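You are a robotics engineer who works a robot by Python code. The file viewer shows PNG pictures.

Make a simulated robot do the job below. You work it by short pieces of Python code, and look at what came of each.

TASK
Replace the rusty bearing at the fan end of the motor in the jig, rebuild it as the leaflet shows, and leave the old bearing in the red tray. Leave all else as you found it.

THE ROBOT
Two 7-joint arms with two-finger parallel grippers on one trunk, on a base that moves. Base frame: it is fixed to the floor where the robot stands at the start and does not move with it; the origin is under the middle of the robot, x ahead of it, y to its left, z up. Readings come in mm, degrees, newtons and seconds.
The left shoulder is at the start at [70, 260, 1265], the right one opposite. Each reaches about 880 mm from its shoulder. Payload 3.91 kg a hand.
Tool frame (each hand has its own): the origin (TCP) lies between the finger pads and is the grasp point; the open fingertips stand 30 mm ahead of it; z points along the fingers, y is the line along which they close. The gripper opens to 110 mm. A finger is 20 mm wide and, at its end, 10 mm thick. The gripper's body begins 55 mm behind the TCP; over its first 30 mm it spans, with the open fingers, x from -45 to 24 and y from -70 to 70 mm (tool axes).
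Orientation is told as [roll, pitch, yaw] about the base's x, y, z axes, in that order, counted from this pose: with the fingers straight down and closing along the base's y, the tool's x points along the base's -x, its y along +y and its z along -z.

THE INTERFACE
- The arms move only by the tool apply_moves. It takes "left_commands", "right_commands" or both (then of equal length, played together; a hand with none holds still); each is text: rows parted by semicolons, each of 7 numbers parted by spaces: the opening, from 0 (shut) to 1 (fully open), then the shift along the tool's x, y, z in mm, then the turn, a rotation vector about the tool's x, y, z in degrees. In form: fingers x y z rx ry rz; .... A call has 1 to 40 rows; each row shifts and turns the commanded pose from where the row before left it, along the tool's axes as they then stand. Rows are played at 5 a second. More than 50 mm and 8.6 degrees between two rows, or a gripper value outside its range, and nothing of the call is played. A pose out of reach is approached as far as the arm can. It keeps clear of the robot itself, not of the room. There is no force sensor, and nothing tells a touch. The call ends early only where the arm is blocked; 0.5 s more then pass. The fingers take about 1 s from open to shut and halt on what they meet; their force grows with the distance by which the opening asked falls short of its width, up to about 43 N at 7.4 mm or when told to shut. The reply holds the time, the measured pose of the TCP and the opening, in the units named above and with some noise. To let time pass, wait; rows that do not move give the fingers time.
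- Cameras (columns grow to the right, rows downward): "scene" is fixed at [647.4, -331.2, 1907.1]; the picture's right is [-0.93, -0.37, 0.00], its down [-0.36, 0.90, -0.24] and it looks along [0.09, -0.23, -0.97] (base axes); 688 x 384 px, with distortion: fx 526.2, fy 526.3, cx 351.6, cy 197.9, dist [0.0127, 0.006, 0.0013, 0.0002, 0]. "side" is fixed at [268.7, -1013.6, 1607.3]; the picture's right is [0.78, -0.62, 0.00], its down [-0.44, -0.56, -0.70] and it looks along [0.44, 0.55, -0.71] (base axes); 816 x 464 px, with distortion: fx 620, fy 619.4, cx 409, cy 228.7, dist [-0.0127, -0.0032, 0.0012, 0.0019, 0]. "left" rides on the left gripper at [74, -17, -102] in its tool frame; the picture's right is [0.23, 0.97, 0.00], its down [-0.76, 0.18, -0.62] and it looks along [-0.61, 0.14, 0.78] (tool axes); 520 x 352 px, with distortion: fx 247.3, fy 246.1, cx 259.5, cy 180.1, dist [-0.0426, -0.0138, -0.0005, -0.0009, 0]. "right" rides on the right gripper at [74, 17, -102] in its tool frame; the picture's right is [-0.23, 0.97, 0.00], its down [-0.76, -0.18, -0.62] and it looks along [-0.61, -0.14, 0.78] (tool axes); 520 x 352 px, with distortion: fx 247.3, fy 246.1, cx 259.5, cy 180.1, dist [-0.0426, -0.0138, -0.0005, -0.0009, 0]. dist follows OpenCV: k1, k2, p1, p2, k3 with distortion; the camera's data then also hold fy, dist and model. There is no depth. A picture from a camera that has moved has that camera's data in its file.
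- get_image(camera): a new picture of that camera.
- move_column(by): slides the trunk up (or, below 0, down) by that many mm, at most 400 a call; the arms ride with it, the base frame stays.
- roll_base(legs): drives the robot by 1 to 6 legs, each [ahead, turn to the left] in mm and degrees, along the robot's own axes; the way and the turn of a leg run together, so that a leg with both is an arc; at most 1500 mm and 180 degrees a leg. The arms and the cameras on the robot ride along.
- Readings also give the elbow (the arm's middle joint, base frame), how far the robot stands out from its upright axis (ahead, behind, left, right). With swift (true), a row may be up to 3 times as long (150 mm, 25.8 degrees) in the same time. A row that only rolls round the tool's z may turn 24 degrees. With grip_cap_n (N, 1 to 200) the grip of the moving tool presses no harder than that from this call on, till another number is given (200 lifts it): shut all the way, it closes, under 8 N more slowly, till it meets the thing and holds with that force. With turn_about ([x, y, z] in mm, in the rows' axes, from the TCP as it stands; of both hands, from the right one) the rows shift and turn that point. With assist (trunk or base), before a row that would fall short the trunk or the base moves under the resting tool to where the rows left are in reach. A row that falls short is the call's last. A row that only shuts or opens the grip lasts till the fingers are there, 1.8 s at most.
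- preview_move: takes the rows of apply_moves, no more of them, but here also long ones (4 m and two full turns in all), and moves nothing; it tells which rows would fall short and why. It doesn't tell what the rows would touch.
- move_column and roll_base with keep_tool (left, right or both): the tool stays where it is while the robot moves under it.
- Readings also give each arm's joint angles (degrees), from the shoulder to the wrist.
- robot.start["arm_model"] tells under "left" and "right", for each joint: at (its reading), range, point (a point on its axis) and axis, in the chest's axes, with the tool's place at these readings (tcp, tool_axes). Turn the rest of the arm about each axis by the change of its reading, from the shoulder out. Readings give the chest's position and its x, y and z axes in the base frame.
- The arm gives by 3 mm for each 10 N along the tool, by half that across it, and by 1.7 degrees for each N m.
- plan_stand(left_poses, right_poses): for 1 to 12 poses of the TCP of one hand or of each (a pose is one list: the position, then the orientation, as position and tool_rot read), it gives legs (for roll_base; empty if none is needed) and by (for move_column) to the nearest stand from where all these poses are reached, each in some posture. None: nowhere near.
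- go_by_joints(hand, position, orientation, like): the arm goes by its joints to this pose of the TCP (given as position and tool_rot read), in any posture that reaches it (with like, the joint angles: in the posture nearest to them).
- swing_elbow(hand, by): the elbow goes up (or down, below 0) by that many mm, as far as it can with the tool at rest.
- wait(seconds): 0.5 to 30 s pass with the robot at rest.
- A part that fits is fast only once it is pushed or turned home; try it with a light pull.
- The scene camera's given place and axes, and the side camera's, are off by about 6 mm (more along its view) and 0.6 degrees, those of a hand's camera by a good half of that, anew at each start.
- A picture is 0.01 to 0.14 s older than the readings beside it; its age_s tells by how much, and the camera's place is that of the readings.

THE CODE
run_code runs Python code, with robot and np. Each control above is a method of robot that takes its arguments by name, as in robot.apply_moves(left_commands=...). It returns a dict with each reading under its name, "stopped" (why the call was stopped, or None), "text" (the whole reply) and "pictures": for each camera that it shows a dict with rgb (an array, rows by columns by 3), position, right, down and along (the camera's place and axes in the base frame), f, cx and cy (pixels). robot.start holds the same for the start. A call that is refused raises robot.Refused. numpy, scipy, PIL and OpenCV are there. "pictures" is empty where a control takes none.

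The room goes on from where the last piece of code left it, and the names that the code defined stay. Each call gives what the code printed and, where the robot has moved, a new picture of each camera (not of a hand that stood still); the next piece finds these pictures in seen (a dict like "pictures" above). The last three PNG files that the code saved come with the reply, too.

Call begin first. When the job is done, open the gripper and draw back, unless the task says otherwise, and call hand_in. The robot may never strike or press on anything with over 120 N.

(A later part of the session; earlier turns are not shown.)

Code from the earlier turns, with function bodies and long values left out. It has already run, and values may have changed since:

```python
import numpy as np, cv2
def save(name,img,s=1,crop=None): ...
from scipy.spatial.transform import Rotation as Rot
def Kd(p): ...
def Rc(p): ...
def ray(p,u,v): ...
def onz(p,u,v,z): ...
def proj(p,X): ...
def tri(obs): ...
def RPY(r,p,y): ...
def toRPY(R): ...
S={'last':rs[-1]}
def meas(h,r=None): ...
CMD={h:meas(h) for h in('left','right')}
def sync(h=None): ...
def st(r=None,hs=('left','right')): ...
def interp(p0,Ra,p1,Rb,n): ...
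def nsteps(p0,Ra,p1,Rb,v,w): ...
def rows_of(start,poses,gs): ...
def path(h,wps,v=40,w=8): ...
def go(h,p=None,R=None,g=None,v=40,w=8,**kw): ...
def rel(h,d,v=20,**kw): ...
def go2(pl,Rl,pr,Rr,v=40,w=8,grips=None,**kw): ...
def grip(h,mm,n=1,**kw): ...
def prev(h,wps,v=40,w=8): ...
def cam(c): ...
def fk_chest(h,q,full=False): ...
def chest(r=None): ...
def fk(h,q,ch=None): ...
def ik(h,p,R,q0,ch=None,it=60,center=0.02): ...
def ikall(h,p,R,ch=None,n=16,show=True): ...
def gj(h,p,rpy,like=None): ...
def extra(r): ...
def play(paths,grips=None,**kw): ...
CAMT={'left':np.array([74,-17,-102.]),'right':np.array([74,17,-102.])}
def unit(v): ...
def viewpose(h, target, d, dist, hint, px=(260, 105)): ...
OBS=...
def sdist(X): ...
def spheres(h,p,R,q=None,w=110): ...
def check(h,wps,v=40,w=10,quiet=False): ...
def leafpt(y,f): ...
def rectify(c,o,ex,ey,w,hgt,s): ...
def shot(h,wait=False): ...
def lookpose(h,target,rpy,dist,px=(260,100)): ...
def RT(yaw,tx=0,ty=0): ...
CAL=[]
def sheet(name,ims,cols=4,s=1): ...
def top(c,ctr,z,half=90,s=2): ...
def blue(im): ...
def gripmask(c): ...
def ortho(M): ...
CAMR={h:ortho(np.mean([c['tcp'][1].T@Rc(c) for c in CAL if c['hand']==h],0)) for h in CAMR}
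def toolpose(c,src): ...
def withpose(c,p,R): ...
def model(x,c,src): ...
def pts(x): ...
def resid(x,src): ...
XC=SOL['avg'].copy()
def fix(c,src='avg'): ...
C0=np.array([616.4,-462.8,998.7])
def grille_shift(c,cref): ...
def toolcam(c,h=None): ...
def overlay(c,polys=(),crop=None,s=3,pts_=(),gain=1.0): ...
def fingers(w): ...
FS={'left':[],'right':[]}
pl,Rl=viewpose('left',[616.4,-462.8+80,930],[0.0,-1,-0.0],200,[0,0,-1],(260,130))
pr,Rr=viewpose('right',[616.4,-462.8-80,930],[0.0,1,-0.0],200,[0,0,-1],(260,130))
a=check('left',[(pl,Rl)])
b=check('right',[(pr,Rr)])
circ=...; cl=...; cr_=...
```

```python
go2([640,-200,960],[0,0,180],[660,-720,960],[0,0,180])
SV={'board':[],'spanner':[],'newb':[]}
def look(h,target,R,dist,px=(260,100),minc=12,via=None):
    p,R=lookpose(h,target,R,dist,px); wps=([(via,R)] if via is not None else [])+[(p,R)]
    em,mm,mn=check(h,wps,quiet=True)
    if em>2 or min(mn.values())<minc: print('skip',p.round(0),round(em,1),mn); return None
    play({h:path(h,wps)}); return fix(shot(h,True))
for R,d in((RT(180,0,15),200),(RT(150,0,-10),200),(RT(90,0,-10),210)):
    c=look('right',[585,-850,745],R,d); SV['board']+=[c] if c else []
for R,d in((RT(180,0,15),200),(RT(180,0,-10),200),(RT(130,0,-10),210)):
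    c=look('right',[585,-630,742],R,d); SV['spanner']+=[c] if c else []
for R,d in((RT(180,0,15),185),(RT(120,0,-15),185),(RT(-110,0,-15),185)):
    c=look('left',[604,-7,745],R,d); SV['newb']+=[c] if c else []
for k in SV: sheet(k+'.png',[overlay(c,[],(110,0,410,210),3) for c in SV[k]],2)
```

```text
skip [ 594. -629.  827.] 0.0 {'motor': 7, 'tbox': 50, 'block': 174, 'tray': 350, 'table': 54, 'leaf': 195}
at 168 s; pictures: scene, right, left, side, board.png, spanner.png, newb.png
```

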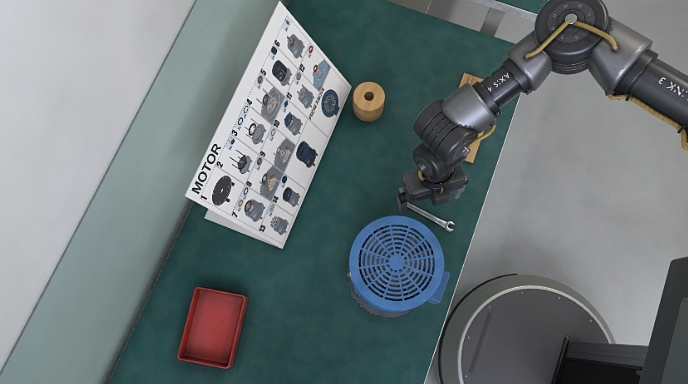

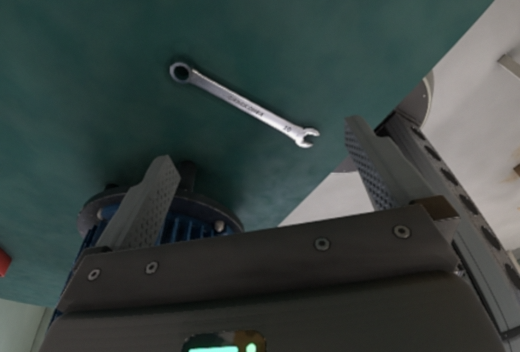

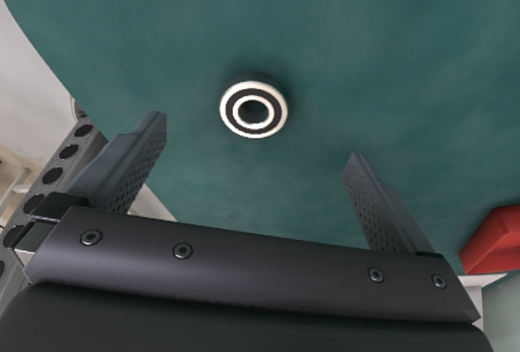

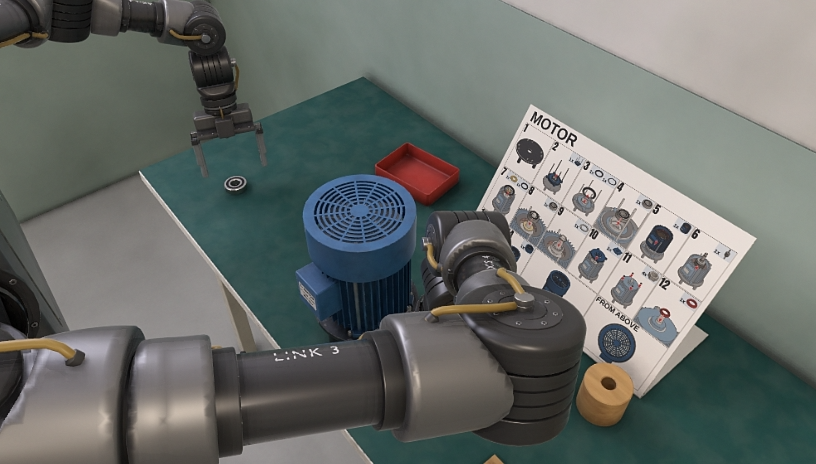

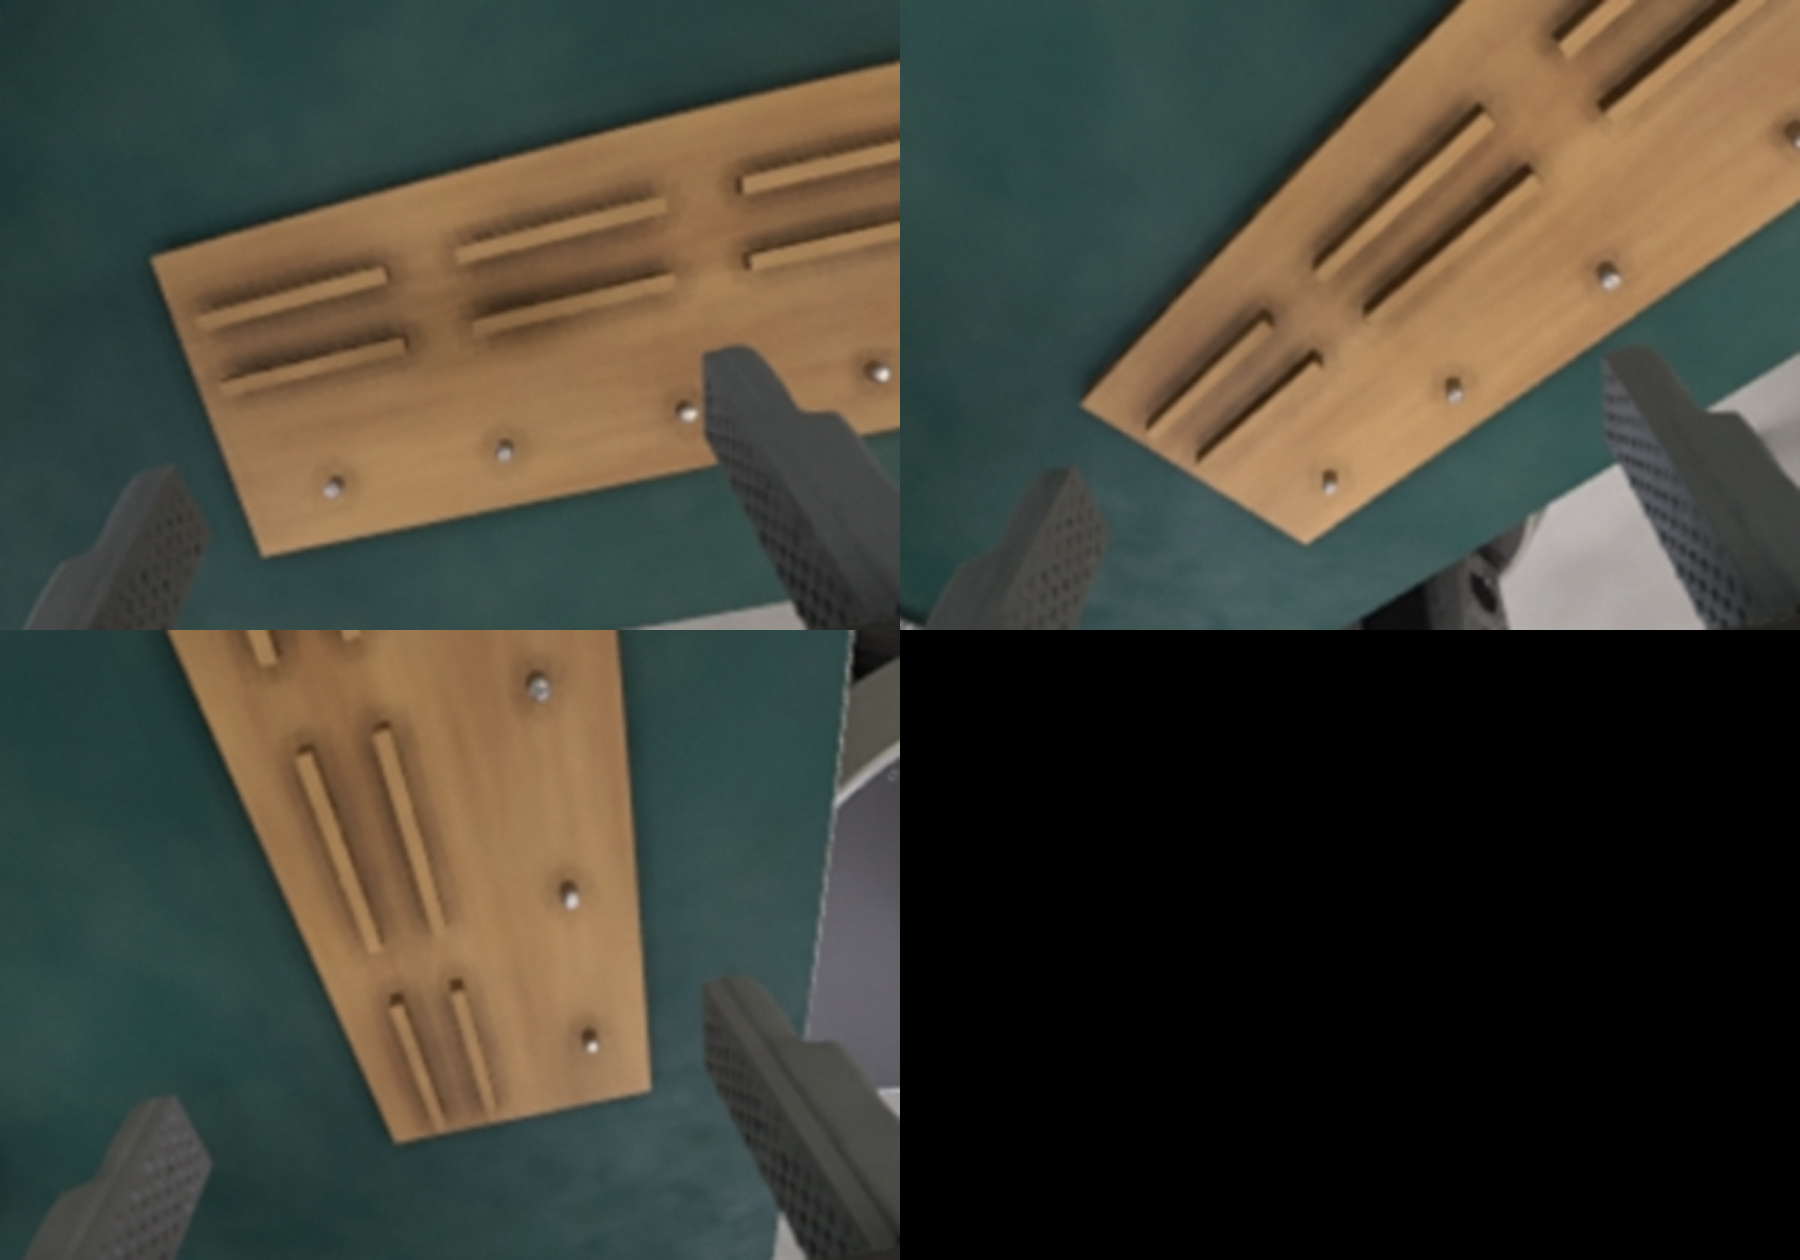

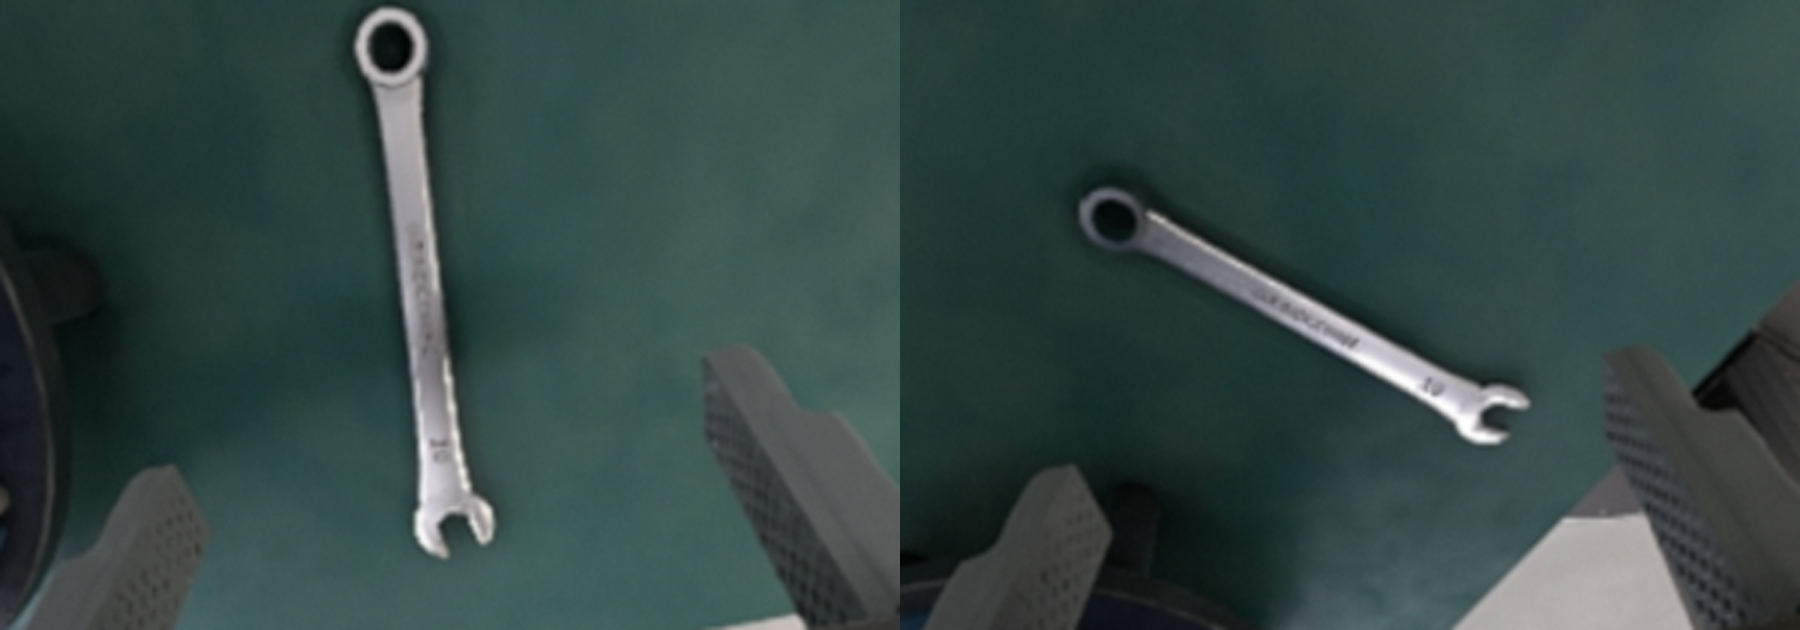

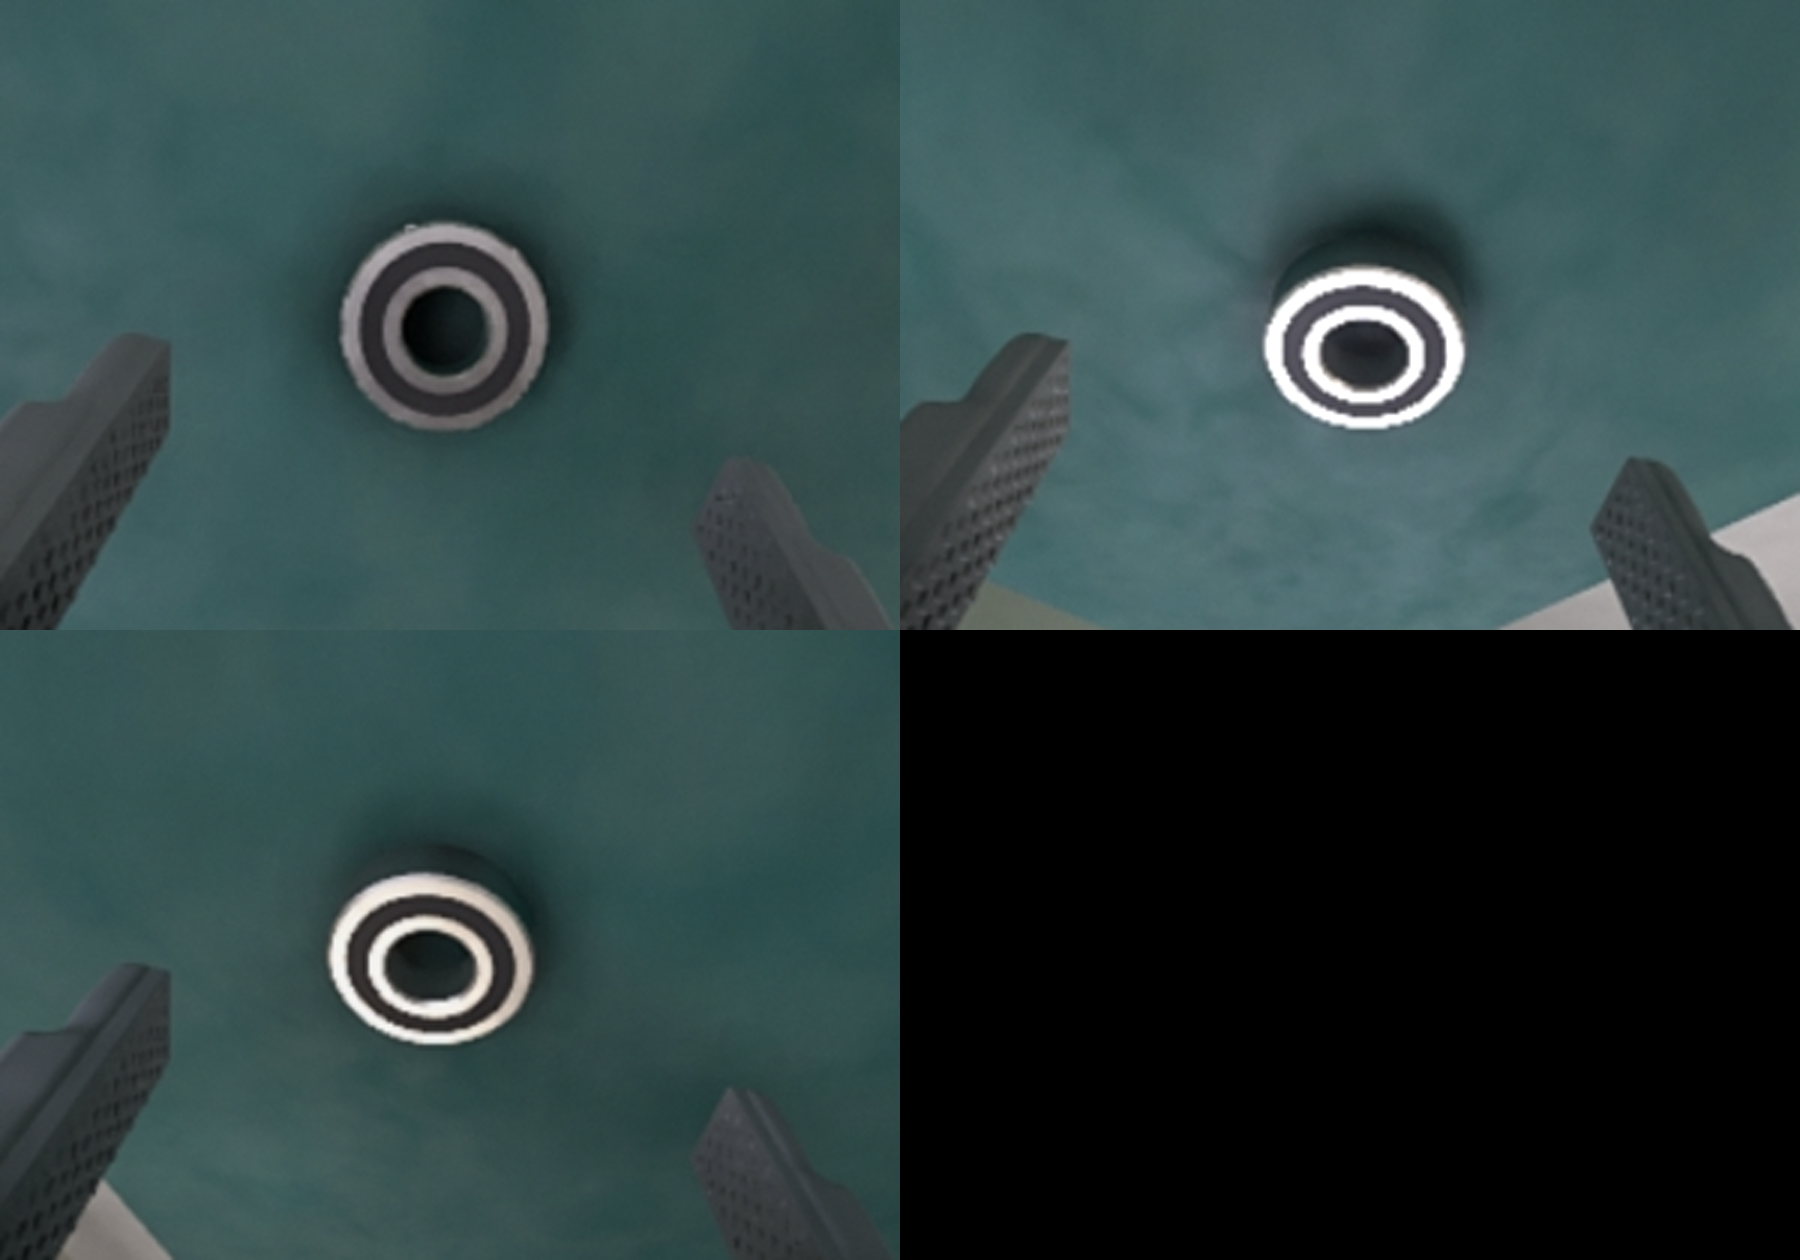

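```python
def px(u,v,x0=110,y0=0,s=3,W=900,H=630): return ((u%W)+0.5)/s-0.5+x0,((v%H)+0.5)/s-0.5+y0
def T3(k,*uv): return tri([(c,*px(*q)) for c,q in zip(SV[k],uv) if q is not None])
print('peg1',T3('board',(333,489),(1330,484),(592,1046)))
print('peg2',T3('board',(505,452),(1455,393),(571,900)))
print('peg3',T3('board',(686,413),(1610,279),(539,689)))
print('peg4',T3('board',(880,374),(1797,140),None))
print('corner',T3('board',(263,556),(1305,544),(650,1090)),T3('board',(151,260),(1080,404),(396,1143)))
print('rail',T3('board',(459,257),(1320,276),(376,950)),T3('board',(665,205),(1489,118),(305,755)),T3('board',(673,280),(1533,177),(381,732)),T3('board',(475,330),(1368,313),(438,932)))
print('ring',T3('spanner',(391,46),(1112,218)),'jaw',T3('spanner',(444,556),(1504,437)),T3('spanner',(489,542),(1528,404)))
print('newb',T3('newb',(444,329),(1365,354),(431,965)))
ims=[rectify(c,[660,-610,743],[-1,0,0],[0,-1,0],155,40,10) for c in SV['spanner']]
sheet('a.png',[i[::-1] for i in ims]+[i[:,::-1] for i in ims],1)
```

```text
peg1 (array([ 546.1, -809.6,  749.5]), [0.1, 0.8, 0.9])
peg2 (array([ 547.4, -860. ,  750.7]), [0.2, 0.7, 0.8])
peg3 (array([ 548.4, -909.8,  750.4]), [0.1, 0.5, 0.4])
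peg4 (array([ 549.2, -959.9,  750.3]), [0.6, 0.6])
corner (array([ 527.6, -779.9,  743.7]), [0.2, 0.2, 0.3]) (array([ 617.4, -777.4,  743.1]), [0.0, 0.1, 0.1])
rail (array([ 600. , -858.5,  751.6]), [0.2, 0.3, 0.4]) (array([ 601.1, -909.6,  751.8]), [0.3, 0.5, 0.7]) (array([ 583.4, -909.7,  750.8]), [0.3, 0.5, 0.6]) (array([ 582.4, -858.7,  749.1]), [1.1, 1.0, 0.8])
ring (array([ 648.3, -634.8,  749.1]), [0.2, 0.2]) jaw (array([ 519.1, -616.4,  746.2]), [0.3, 0.3]) (array([ 520.7, -630.5,  746.5]), [0.0, 0.0])
newb (array([598. ,  -6.3, 753. ]), [0.5, 1.0, 0.5])
at 168 s; pictures: a.png
```

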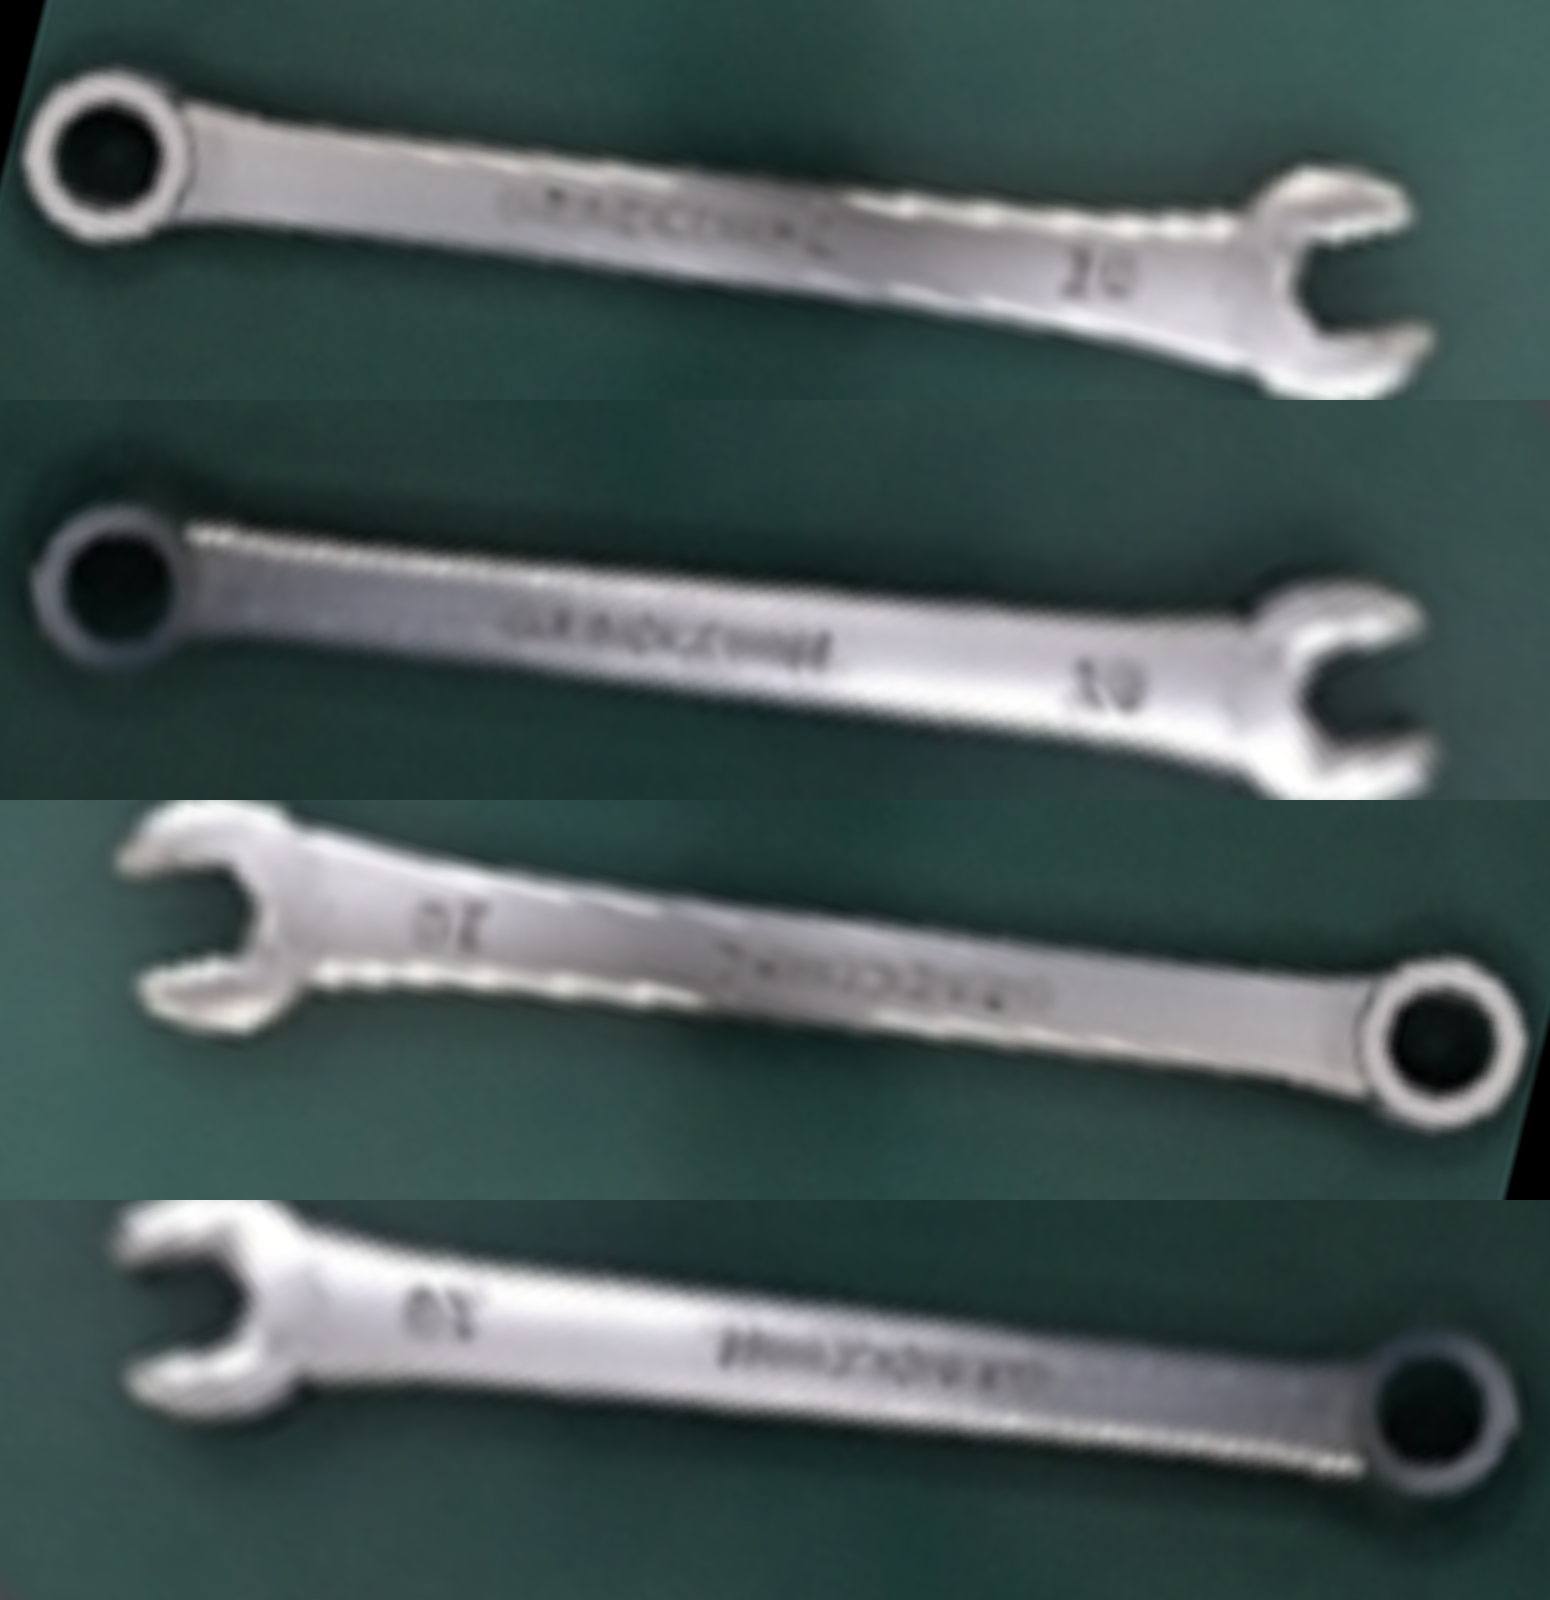

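```python
TZ=739.
go2([620,-200,1000],[0,0,-120],[620,-720,1000],[0,0,130])
save('a.png',np.hstack([overlay(c,[(circ(C0,81),(255,255,0)),(circ(C0,81,930),(255,0,0)),(circ(C0,73,900),(0,255,0))],(150,80,370,240),4,gain=1.5) for c in(cl,cr_)]))
sheet('b.png',[overlay(fix(CAL[i]),[(circ(C0,81),(255,255,0))],(130,0,390,210),3) for i in(4,7,13,16)],2)
U=unit([0.5,0.866,0]); WV=80; DV=10+np.sqrt(81**2-(WV/2)**2); print(DV)
PARK=np.array([585,-195,0.])
for h,s_,yaw in(('left',1,-120),('right',-1,60)):
    a=np.r_[C0[:2],0]+s_*U*DV; b=PARK+s_*U*DV
    check(h,[(a+[0,0,1060]+s_*U*15,[0,0,yaw]),(a+[0,0,975]+s_*U*15,None),(a+[0,0,1065]+s_*U*15,None),(b+[0,0,1065],None),(b+[0,0,784],None),(b+[0,0,784]+s_*U*15,None)])
    check(h,[(b+[0,0,1100],[0,0,yaw]),(b+[0,0,784],None),(b+[0,0,784]+s_*U*15,None)])
```

```text
80.43436661176133
left end [ 633. -112.  784.] [   0.    0. -120.] ikerr 0.0 margin 12 q [  71.   36. -102.   75.  -64.   -9.    9.] {'motor': 19, 'tbox': 95, 'block': 401, 'tray': 165, 'table': 13, 'leaf': 214}
left end [ 633. -112.  784.] [   0.    0. -120.] ikerr 0.0 margin 10 q [  71.   36. -103.   75.  -63.   -9.    9.] {'motor': 162, 'tbox': 252, 'block': 608, 'tray': 165, 'table': 13, 'leaf': 312}
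right end [ 537. -278.  784.] [ 0.  0. 60.] ikerr 189.9 margin 1 q [ 62. -22. -93.  31. -74. -23.  88.] {'motor': -49, 'tbox': 26, 'block': 239, 'tray': 221, 'table': 13, 'leaf': 259}
right end [ 537. -278.  784.] [ 0.  0. 60.] ikerr 192.0 margin 1 q [ 62. -22. -94.  31. -74. -21.  89.] {'motor': -49, 'tbox': 26, 'block': 248, 'tray': 221, 'table': 13, 'leaf': 259}
at 170 s; pictures: scene, right, left, side, a.png, b.png
```

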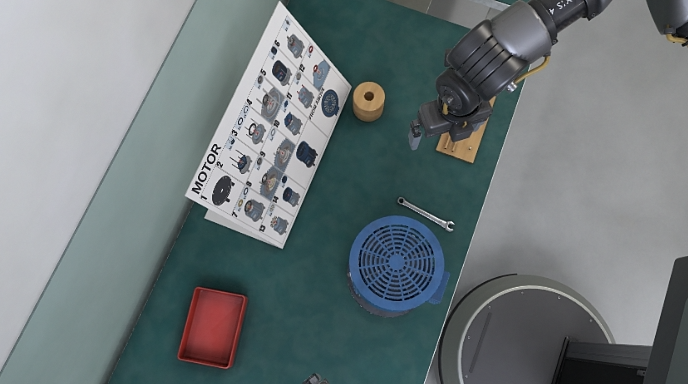

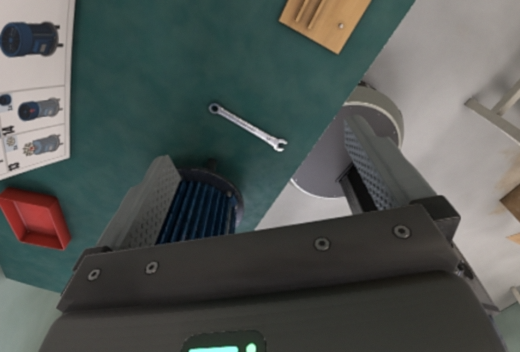

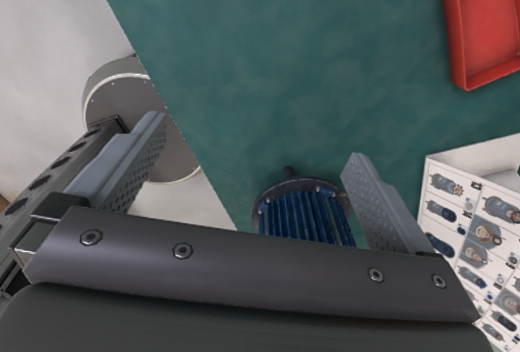

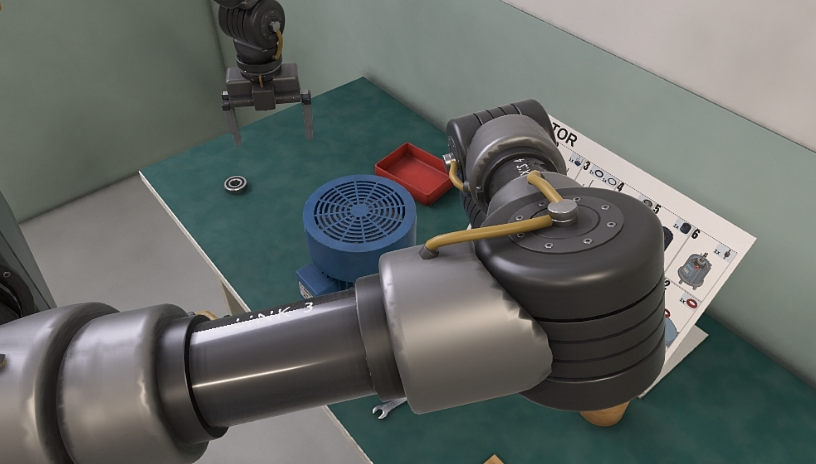

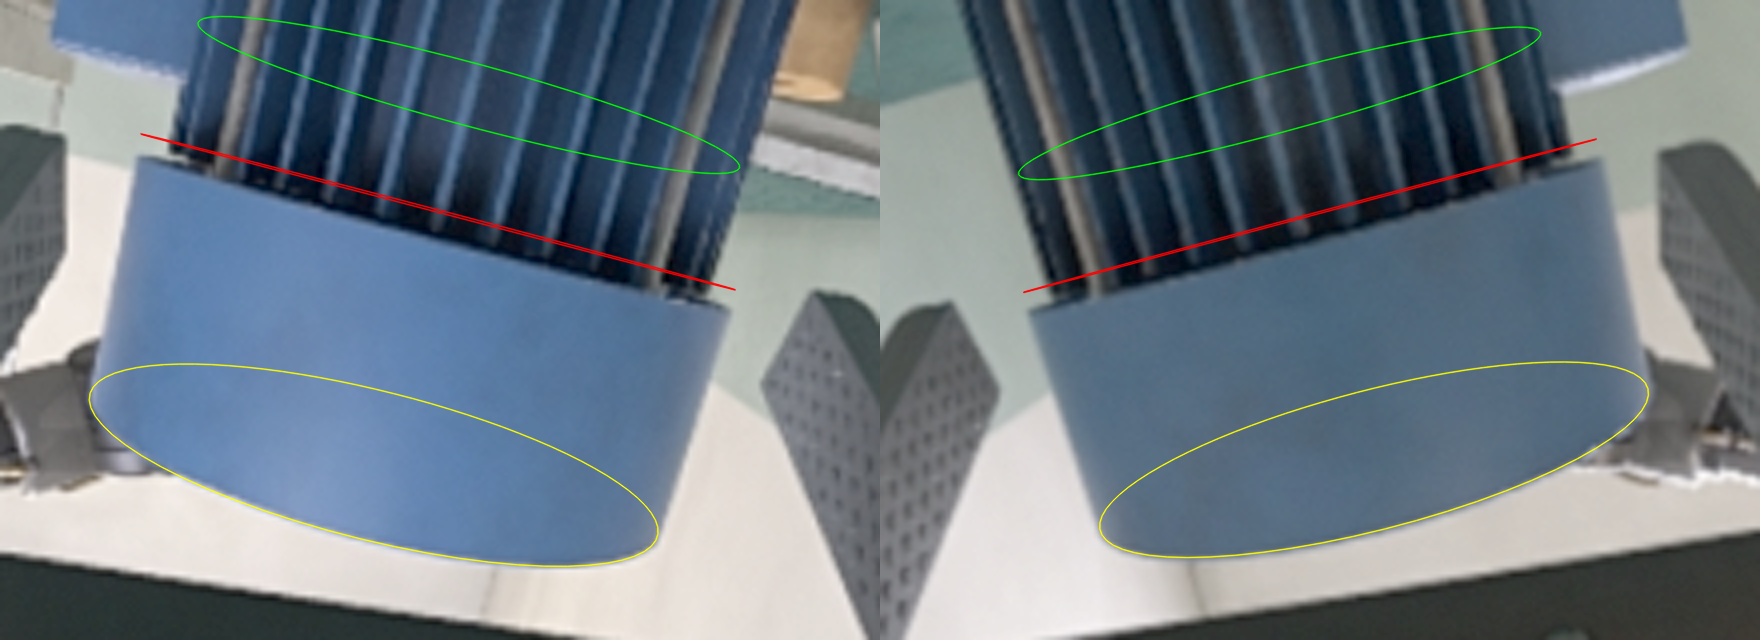

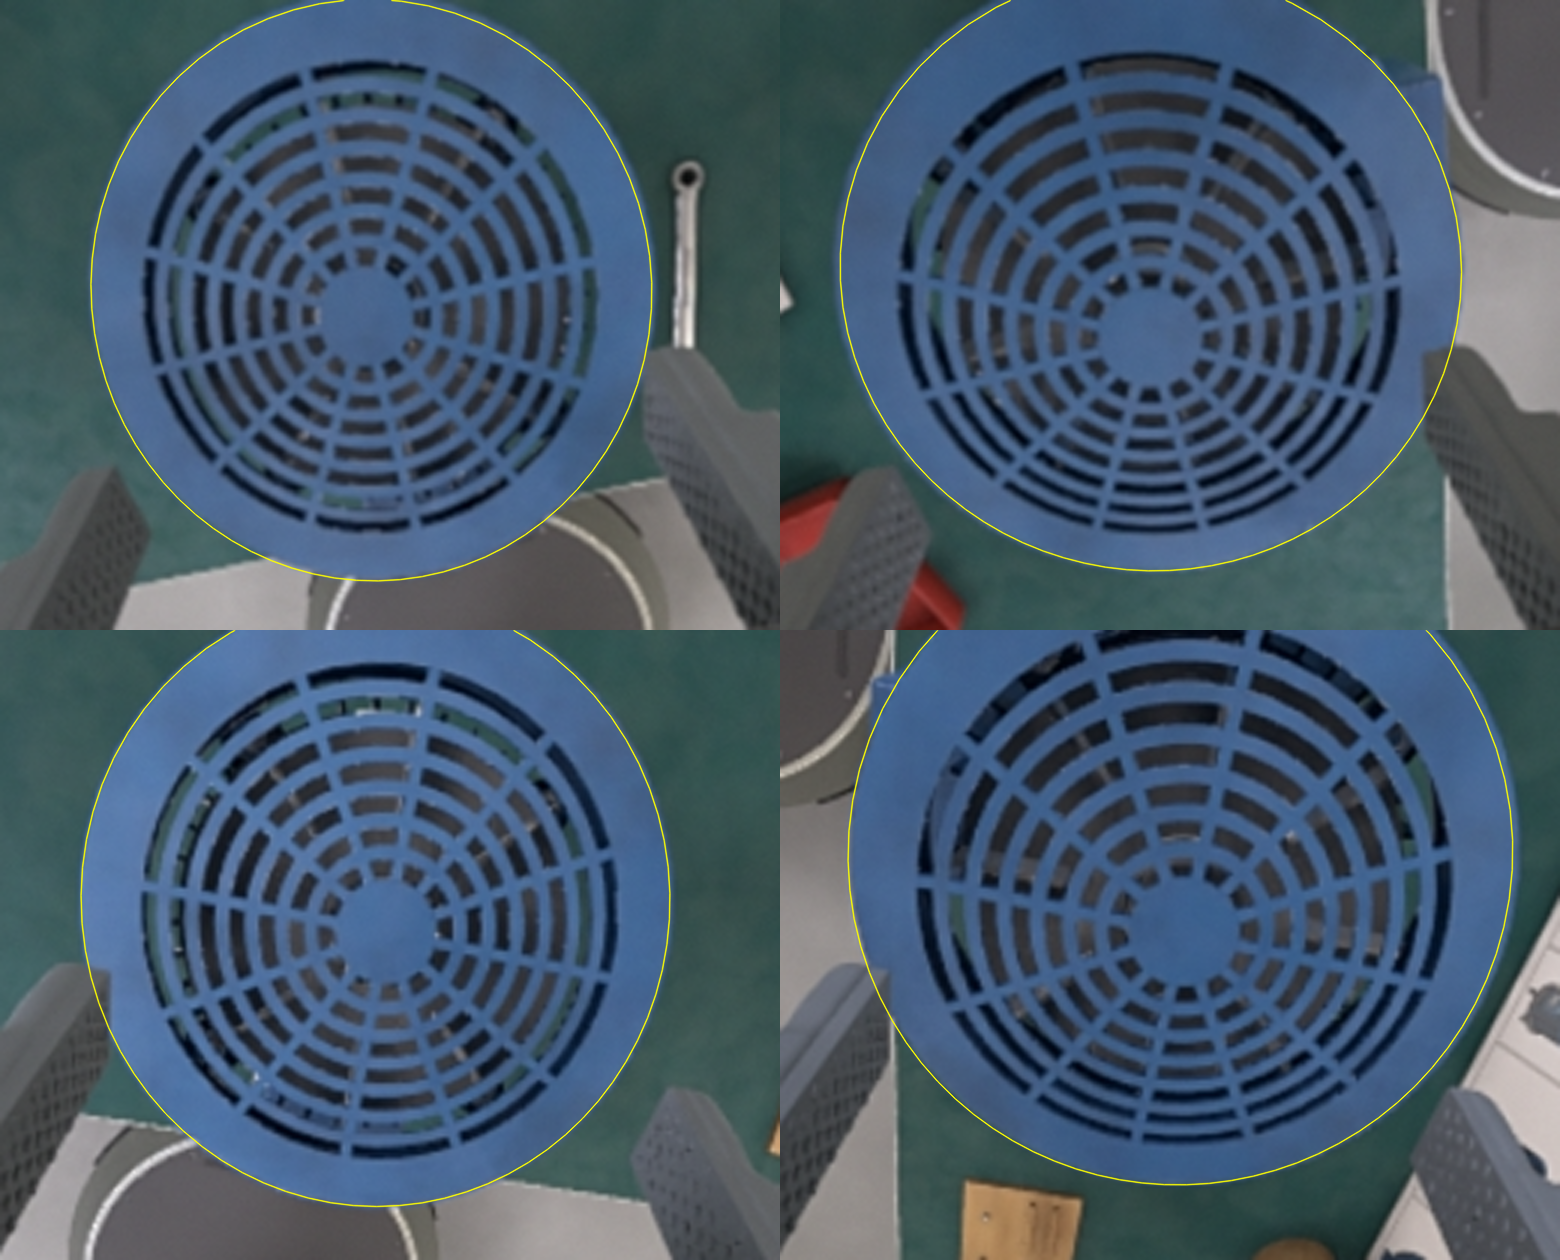

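```python
def evalpose(h,p,R,ch,q0,w=80):
    q,e,m,el=ik(h,np.array(p,float),R,q0,ch,it=30)
    X,rr=spheres(h,np.array(p,float),R,None,w)
    _,_,pt,_=fk(h,q,ch);A=[];B=[]
    for a,b,r in((pt[1],pt[3],65),(pt[3],pt[4],58),(pt[4],pt[5],55)):
        for t in np.linspace(0,1,6): A.append(a+(b-a)*t);B.append(r)
    d=sdist(np.vstack([X[8:],A]));rr=np.r_[rr[8:],B]
    return round(e,1),round(m),round(float(min((d[k]-rr).min() for k in('motor','tbox'))))
q0=np.array([90,5,-114,80,-67,5,60.])
RC=81.5;DV=10+np.sqrt(RC**2-(WV/2)**2)
for bx,by in((94,-380),(94,-320),(140,-380),(140,-320),(140,-270)):
  for cz in(1264,1160):
    ch=(np.array([bx,by,cz*1.]),np.eye(3))
    for ang in(90,65):
        U=np.array([np.cos(np.radians(ang)),np.sin(np.radians(ang)),0]);o=[]
        for h,s_,yaw in(('left',1,ang-180),('right',-1,ang)):
            for c_,z in((C0,1065),(C0,975),([590,-175],779)):
                o.append(evalpose(h,np.r_[c_[:2],z]+s_*U*(DV+10),RPY(0,0,yaw),ch,q0))
        print(bx,by,cz,ang,[(float(a),b,c_) for a,b,c_ in o])
```

```text
94 -380 1264 90 [(0.0, 18, 121), (0.0, 17, 31), (0.0, 20, 241), (0.0, 16, 121), (0.0, 16, 31), (76.5, 1, 7)]
94 -380 1264 65 [(0.0, 17, 121), (0.0, 16, 31), (0.0, 20, 224), (0.0, 16, 121), (0.0, 16, 31), (18.4, 1, 30)]
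94 -380 1160 90 [(0.0, 18, 121), (0.0, 18, 31), (0.0, 16, 241), (0.0, 15, 121), (0.0, 16, 31), (0.0, 1, 7)]
94 -380 1160 65 [(0.0, 15, 121), (0.0, 17, 31), (0.0, 16, 224), (0.0, 15, 121), (0.0, 16, 31), (0.0, 2, 38)]
94 -320 1264 90 [(0.0, 12, 121), (0.0, 12, 31), (0.0, 19, 241), (0.0, 14, 121), (0.0, 15, 31), (0.0, 10, 7)]
94 -320 1264 65 [(0.0, 7, 121), (0.0, 7, 31), (0.0, 19, 224), (0.0, 14, 121), (0.0, 15, 31), (0.0, 11, 36)]
94 -320 1160 90 [(0.0, 11, 121), (0.0, 12, 31), (0.0, 16, 241), (0.0, 12, 121), (0.0, 14, 31), (0.0, 12, 7)]
94 -320 1160 65 [(0.0, 5, 121), (0.0, 7, 31), (0.0, 17, 224), (0.0, 13, 121), (0.0, 14, 31), (0.0, 12, 38)]
140 -380 1264 90 [(0.0, 19, 121), (0.0, 18, 31), (0.0, 19, 241), (0.0, 16, 121), (0.0, 17, 31), (0.0, 2, 7)]
140 -380 1264 65 [(0.0, 18, 121), (0.0, 17, 31), (0.0, 20, 224), (0.0, 17, 121), (0.0, 17, 31), (0.0, 2, 28)]
140 -380 1160 90 [(0.0, 19, 121), (0.0, 19, 31), (0.0, 15, 241), (0.0, 15, 121), (0.0, 16, 31), (0.0, 3, 7)]
140 -380 1160 65 [(0.0, 18, 121), (0.0, 18, 31), (0.0, 16, 224), (0.0, 16, 121), (0.0, 17, 31), (0.0, 3, 32)]
140 -320 1264 90 [(0.0, 14, 121), (0.0, 13, 31), (0.0, 19, 241), (0.0, 14, 121), (0.0, 15, 31), (0.0, 12, 7)]
140 -320 1264 65 [(0.0, 11, 121), (0.0, 11, 31), (0.0, 19, 224), (0.0, 15, 121), (0.0, 15, 31), (0.0, 12, 29)]
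140 -320 1160 90 [(0.0, 14, 121), (0.0, 14, 31), (0.0, 16, 241), (0.0, 13, 121), (0.0, 14, 31), (0.0, 13, 7)]
140 -320 1160 65 [(0.0, 10, 121), (0.0, 11, 31), (0.0, 17, 224), (0.0, 13, 121), (0.0, 15, 31), (0.0, 11, 34)]
140 -270 1264 90 [(0.0, 6, 121), (0.0, 5, 31), (0.0, 18, 241), (0.0, 12, 121), (0.0, 14, 31), (0.0, 15, 7)]
140 -270 1264 65 [(0.0, 2, 121), (0.0, 2, 31), (0.0, 19, 224), (0.0, 13, 121), (0.0, 14, 31), (0.0, 14, 31)]
140 -270 1160 90 [(0.0, 6, 121), (0.0, 6, 31), (0.0, 17, 241), (0.0, 10, 121), (0.0, 12, 31), (0.0, 17, 7)]
140 -270 1160 65 [(0.0, 1, 121), (0.0, 2, 31), (0.0, 17, 224), (0.0, 10, 121), (0.0, 12, 31), (0.0, 15, 36)]
at 170 s; pictures: none, as the robot has not moved
```

```python
go2([600,-250,1130],[0,0,-110],[600,-640,1130],[0,0,70])
r=robot.roll_base(legs=[[0,71.5],[115,0],[0,-71.6]]); S['last']=r; sync(); print(r['text'])
```

```text
time_s: 179.6
left_position: [637.8, -142.7, 1128.0]
left_tool_rot: [-0.2, -0.2, -110.2]
left_width: 110.2
left_joint angles: [121.9, 25.1, -114.7, 106.8, -71.8, 24.7, 59.6]
left_elbow: [512.1, 61.2, 1441.2]
right_position: [636.6, -535.0, 1130.9]
right_tool_rot: [0.0, -0.3, 69.7]
right_width: 110.0
right_joint angles: [122.8, 25.2, -115.8, 106.9, -70.8, 25.1, 99.0]
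right_elbow: [504.5, -733.2, 1446.8]
trunk travel left (down, up): [-775.0, 165.0]
robot x, y, heading: [132.3, -336.3, -0.0]
stands out: [578.0, 284.0, 468.0, 470.0]
chest position: [129.4, -334.5, 1265.8]
chest axes: [[1.0, -0.006, -0.0002], [0.006, 1.0, 0.0004], [0.0002, -0.0004, 1.0]]
at 180 s; pictures: scene, right, left, side
```

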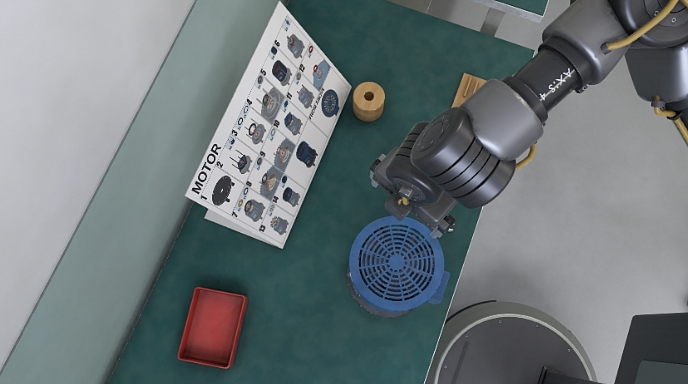

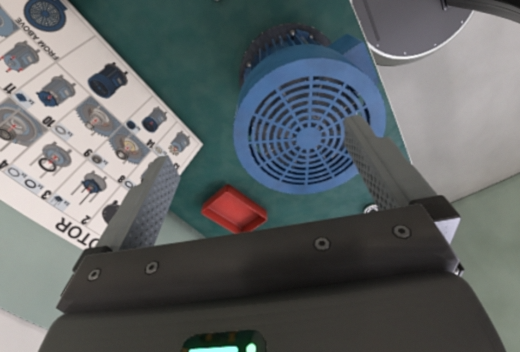

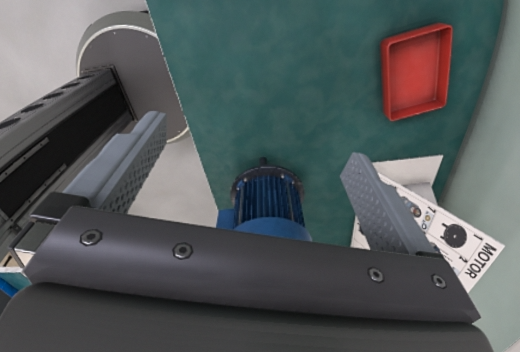

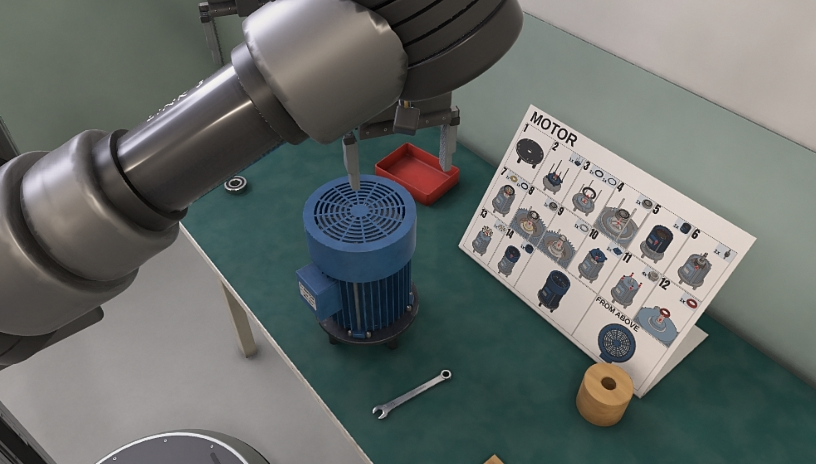

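```python
def trim(hs,n=6,d=(0,0,1.0)):
    hs=[hs] if isinstance(hs,str) else hs
    base={h:CMD[h] for h in hs};E={h:[] for h in hs}
    for i in range(n):
        play({h:[(base[h][0]+np.array(d)*((i+1)%2),base[h][1])]*2 for h in hs})
        for h in hs:
            p,R=toolpose(shot(h),'avg');E[h].append(np.r_[p-CMD[h][0],Rot.from_matrix(R@CMD[h][1].T).as_rotvec(degrees=True)])
    for h in hs:
        m=np.mean(E[h],0);CMD[h]=(CMD[h][0]+m[:3],Rot.from_rotvec(m[3:],degrees=True).as_matrix()@CMD[h][1]);print('trim',h,m.round(2),'sd',np.std(E[h],0).round(2))
    play({h:[base[h]]*2 for h in hs})
ANG=70;U=np.array([np.cos(np.radians(ANG)),np.sin(np.radians(ANG)),0]);RL,RR=RPY(0,0,ANG-180),RPY(0,0,ANG)
def both(c,z,gap,v=20,**kw):
    c=np.r_[np.array(c,float)[:2],z];return go2(c+U*(DV+gap),RL,c-U*(DV+gap),RR,v=v,**kw)
both(C0,1070,14,v=40,grips={'left':WV/110,'right':WV/110})
trim(['left','right'])
cs=[fix(shot(h)) for h in('left','right')]
sheet('a.png',[overlay(c,[(circ(C0,RC),(255,255,0))],(110,40,410,260),3) for c in cs],2)
st()
```

```text
trim left [ 0.14 -0.9   0.6  -0.12  0.19 -0.1 ] sd [0.18 0.11 0.61 0.02 0.01 0.01]
trim right [-0.14 -0.33 -0.15  0.34 -0.08 -0.1 ] sd [0.66 0.4  0.78 0.01 0.01 0.02]
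left [651.1, -372.9, 1069.4] [0.3, 0.1, -110.0] w 79.9 err [ 2.2  0.6 -0.6] [-0.  -0.3 -0. ] q [111.6, -8.0, -111.2, 80.4, -69.6, 24.7, 69.1]
right [583.6, -550.0, 1071.0] [0.1, 0.4, 70.4] w 80.0 err [-0.3  2.1  1. ] [-0.3  0.2  0.4] q [117.5, 30.2, -115.7, 121.3, -68.8, 14.7, 107.7]
at 187 s; pictures: scene, right, left, side, a.png
```

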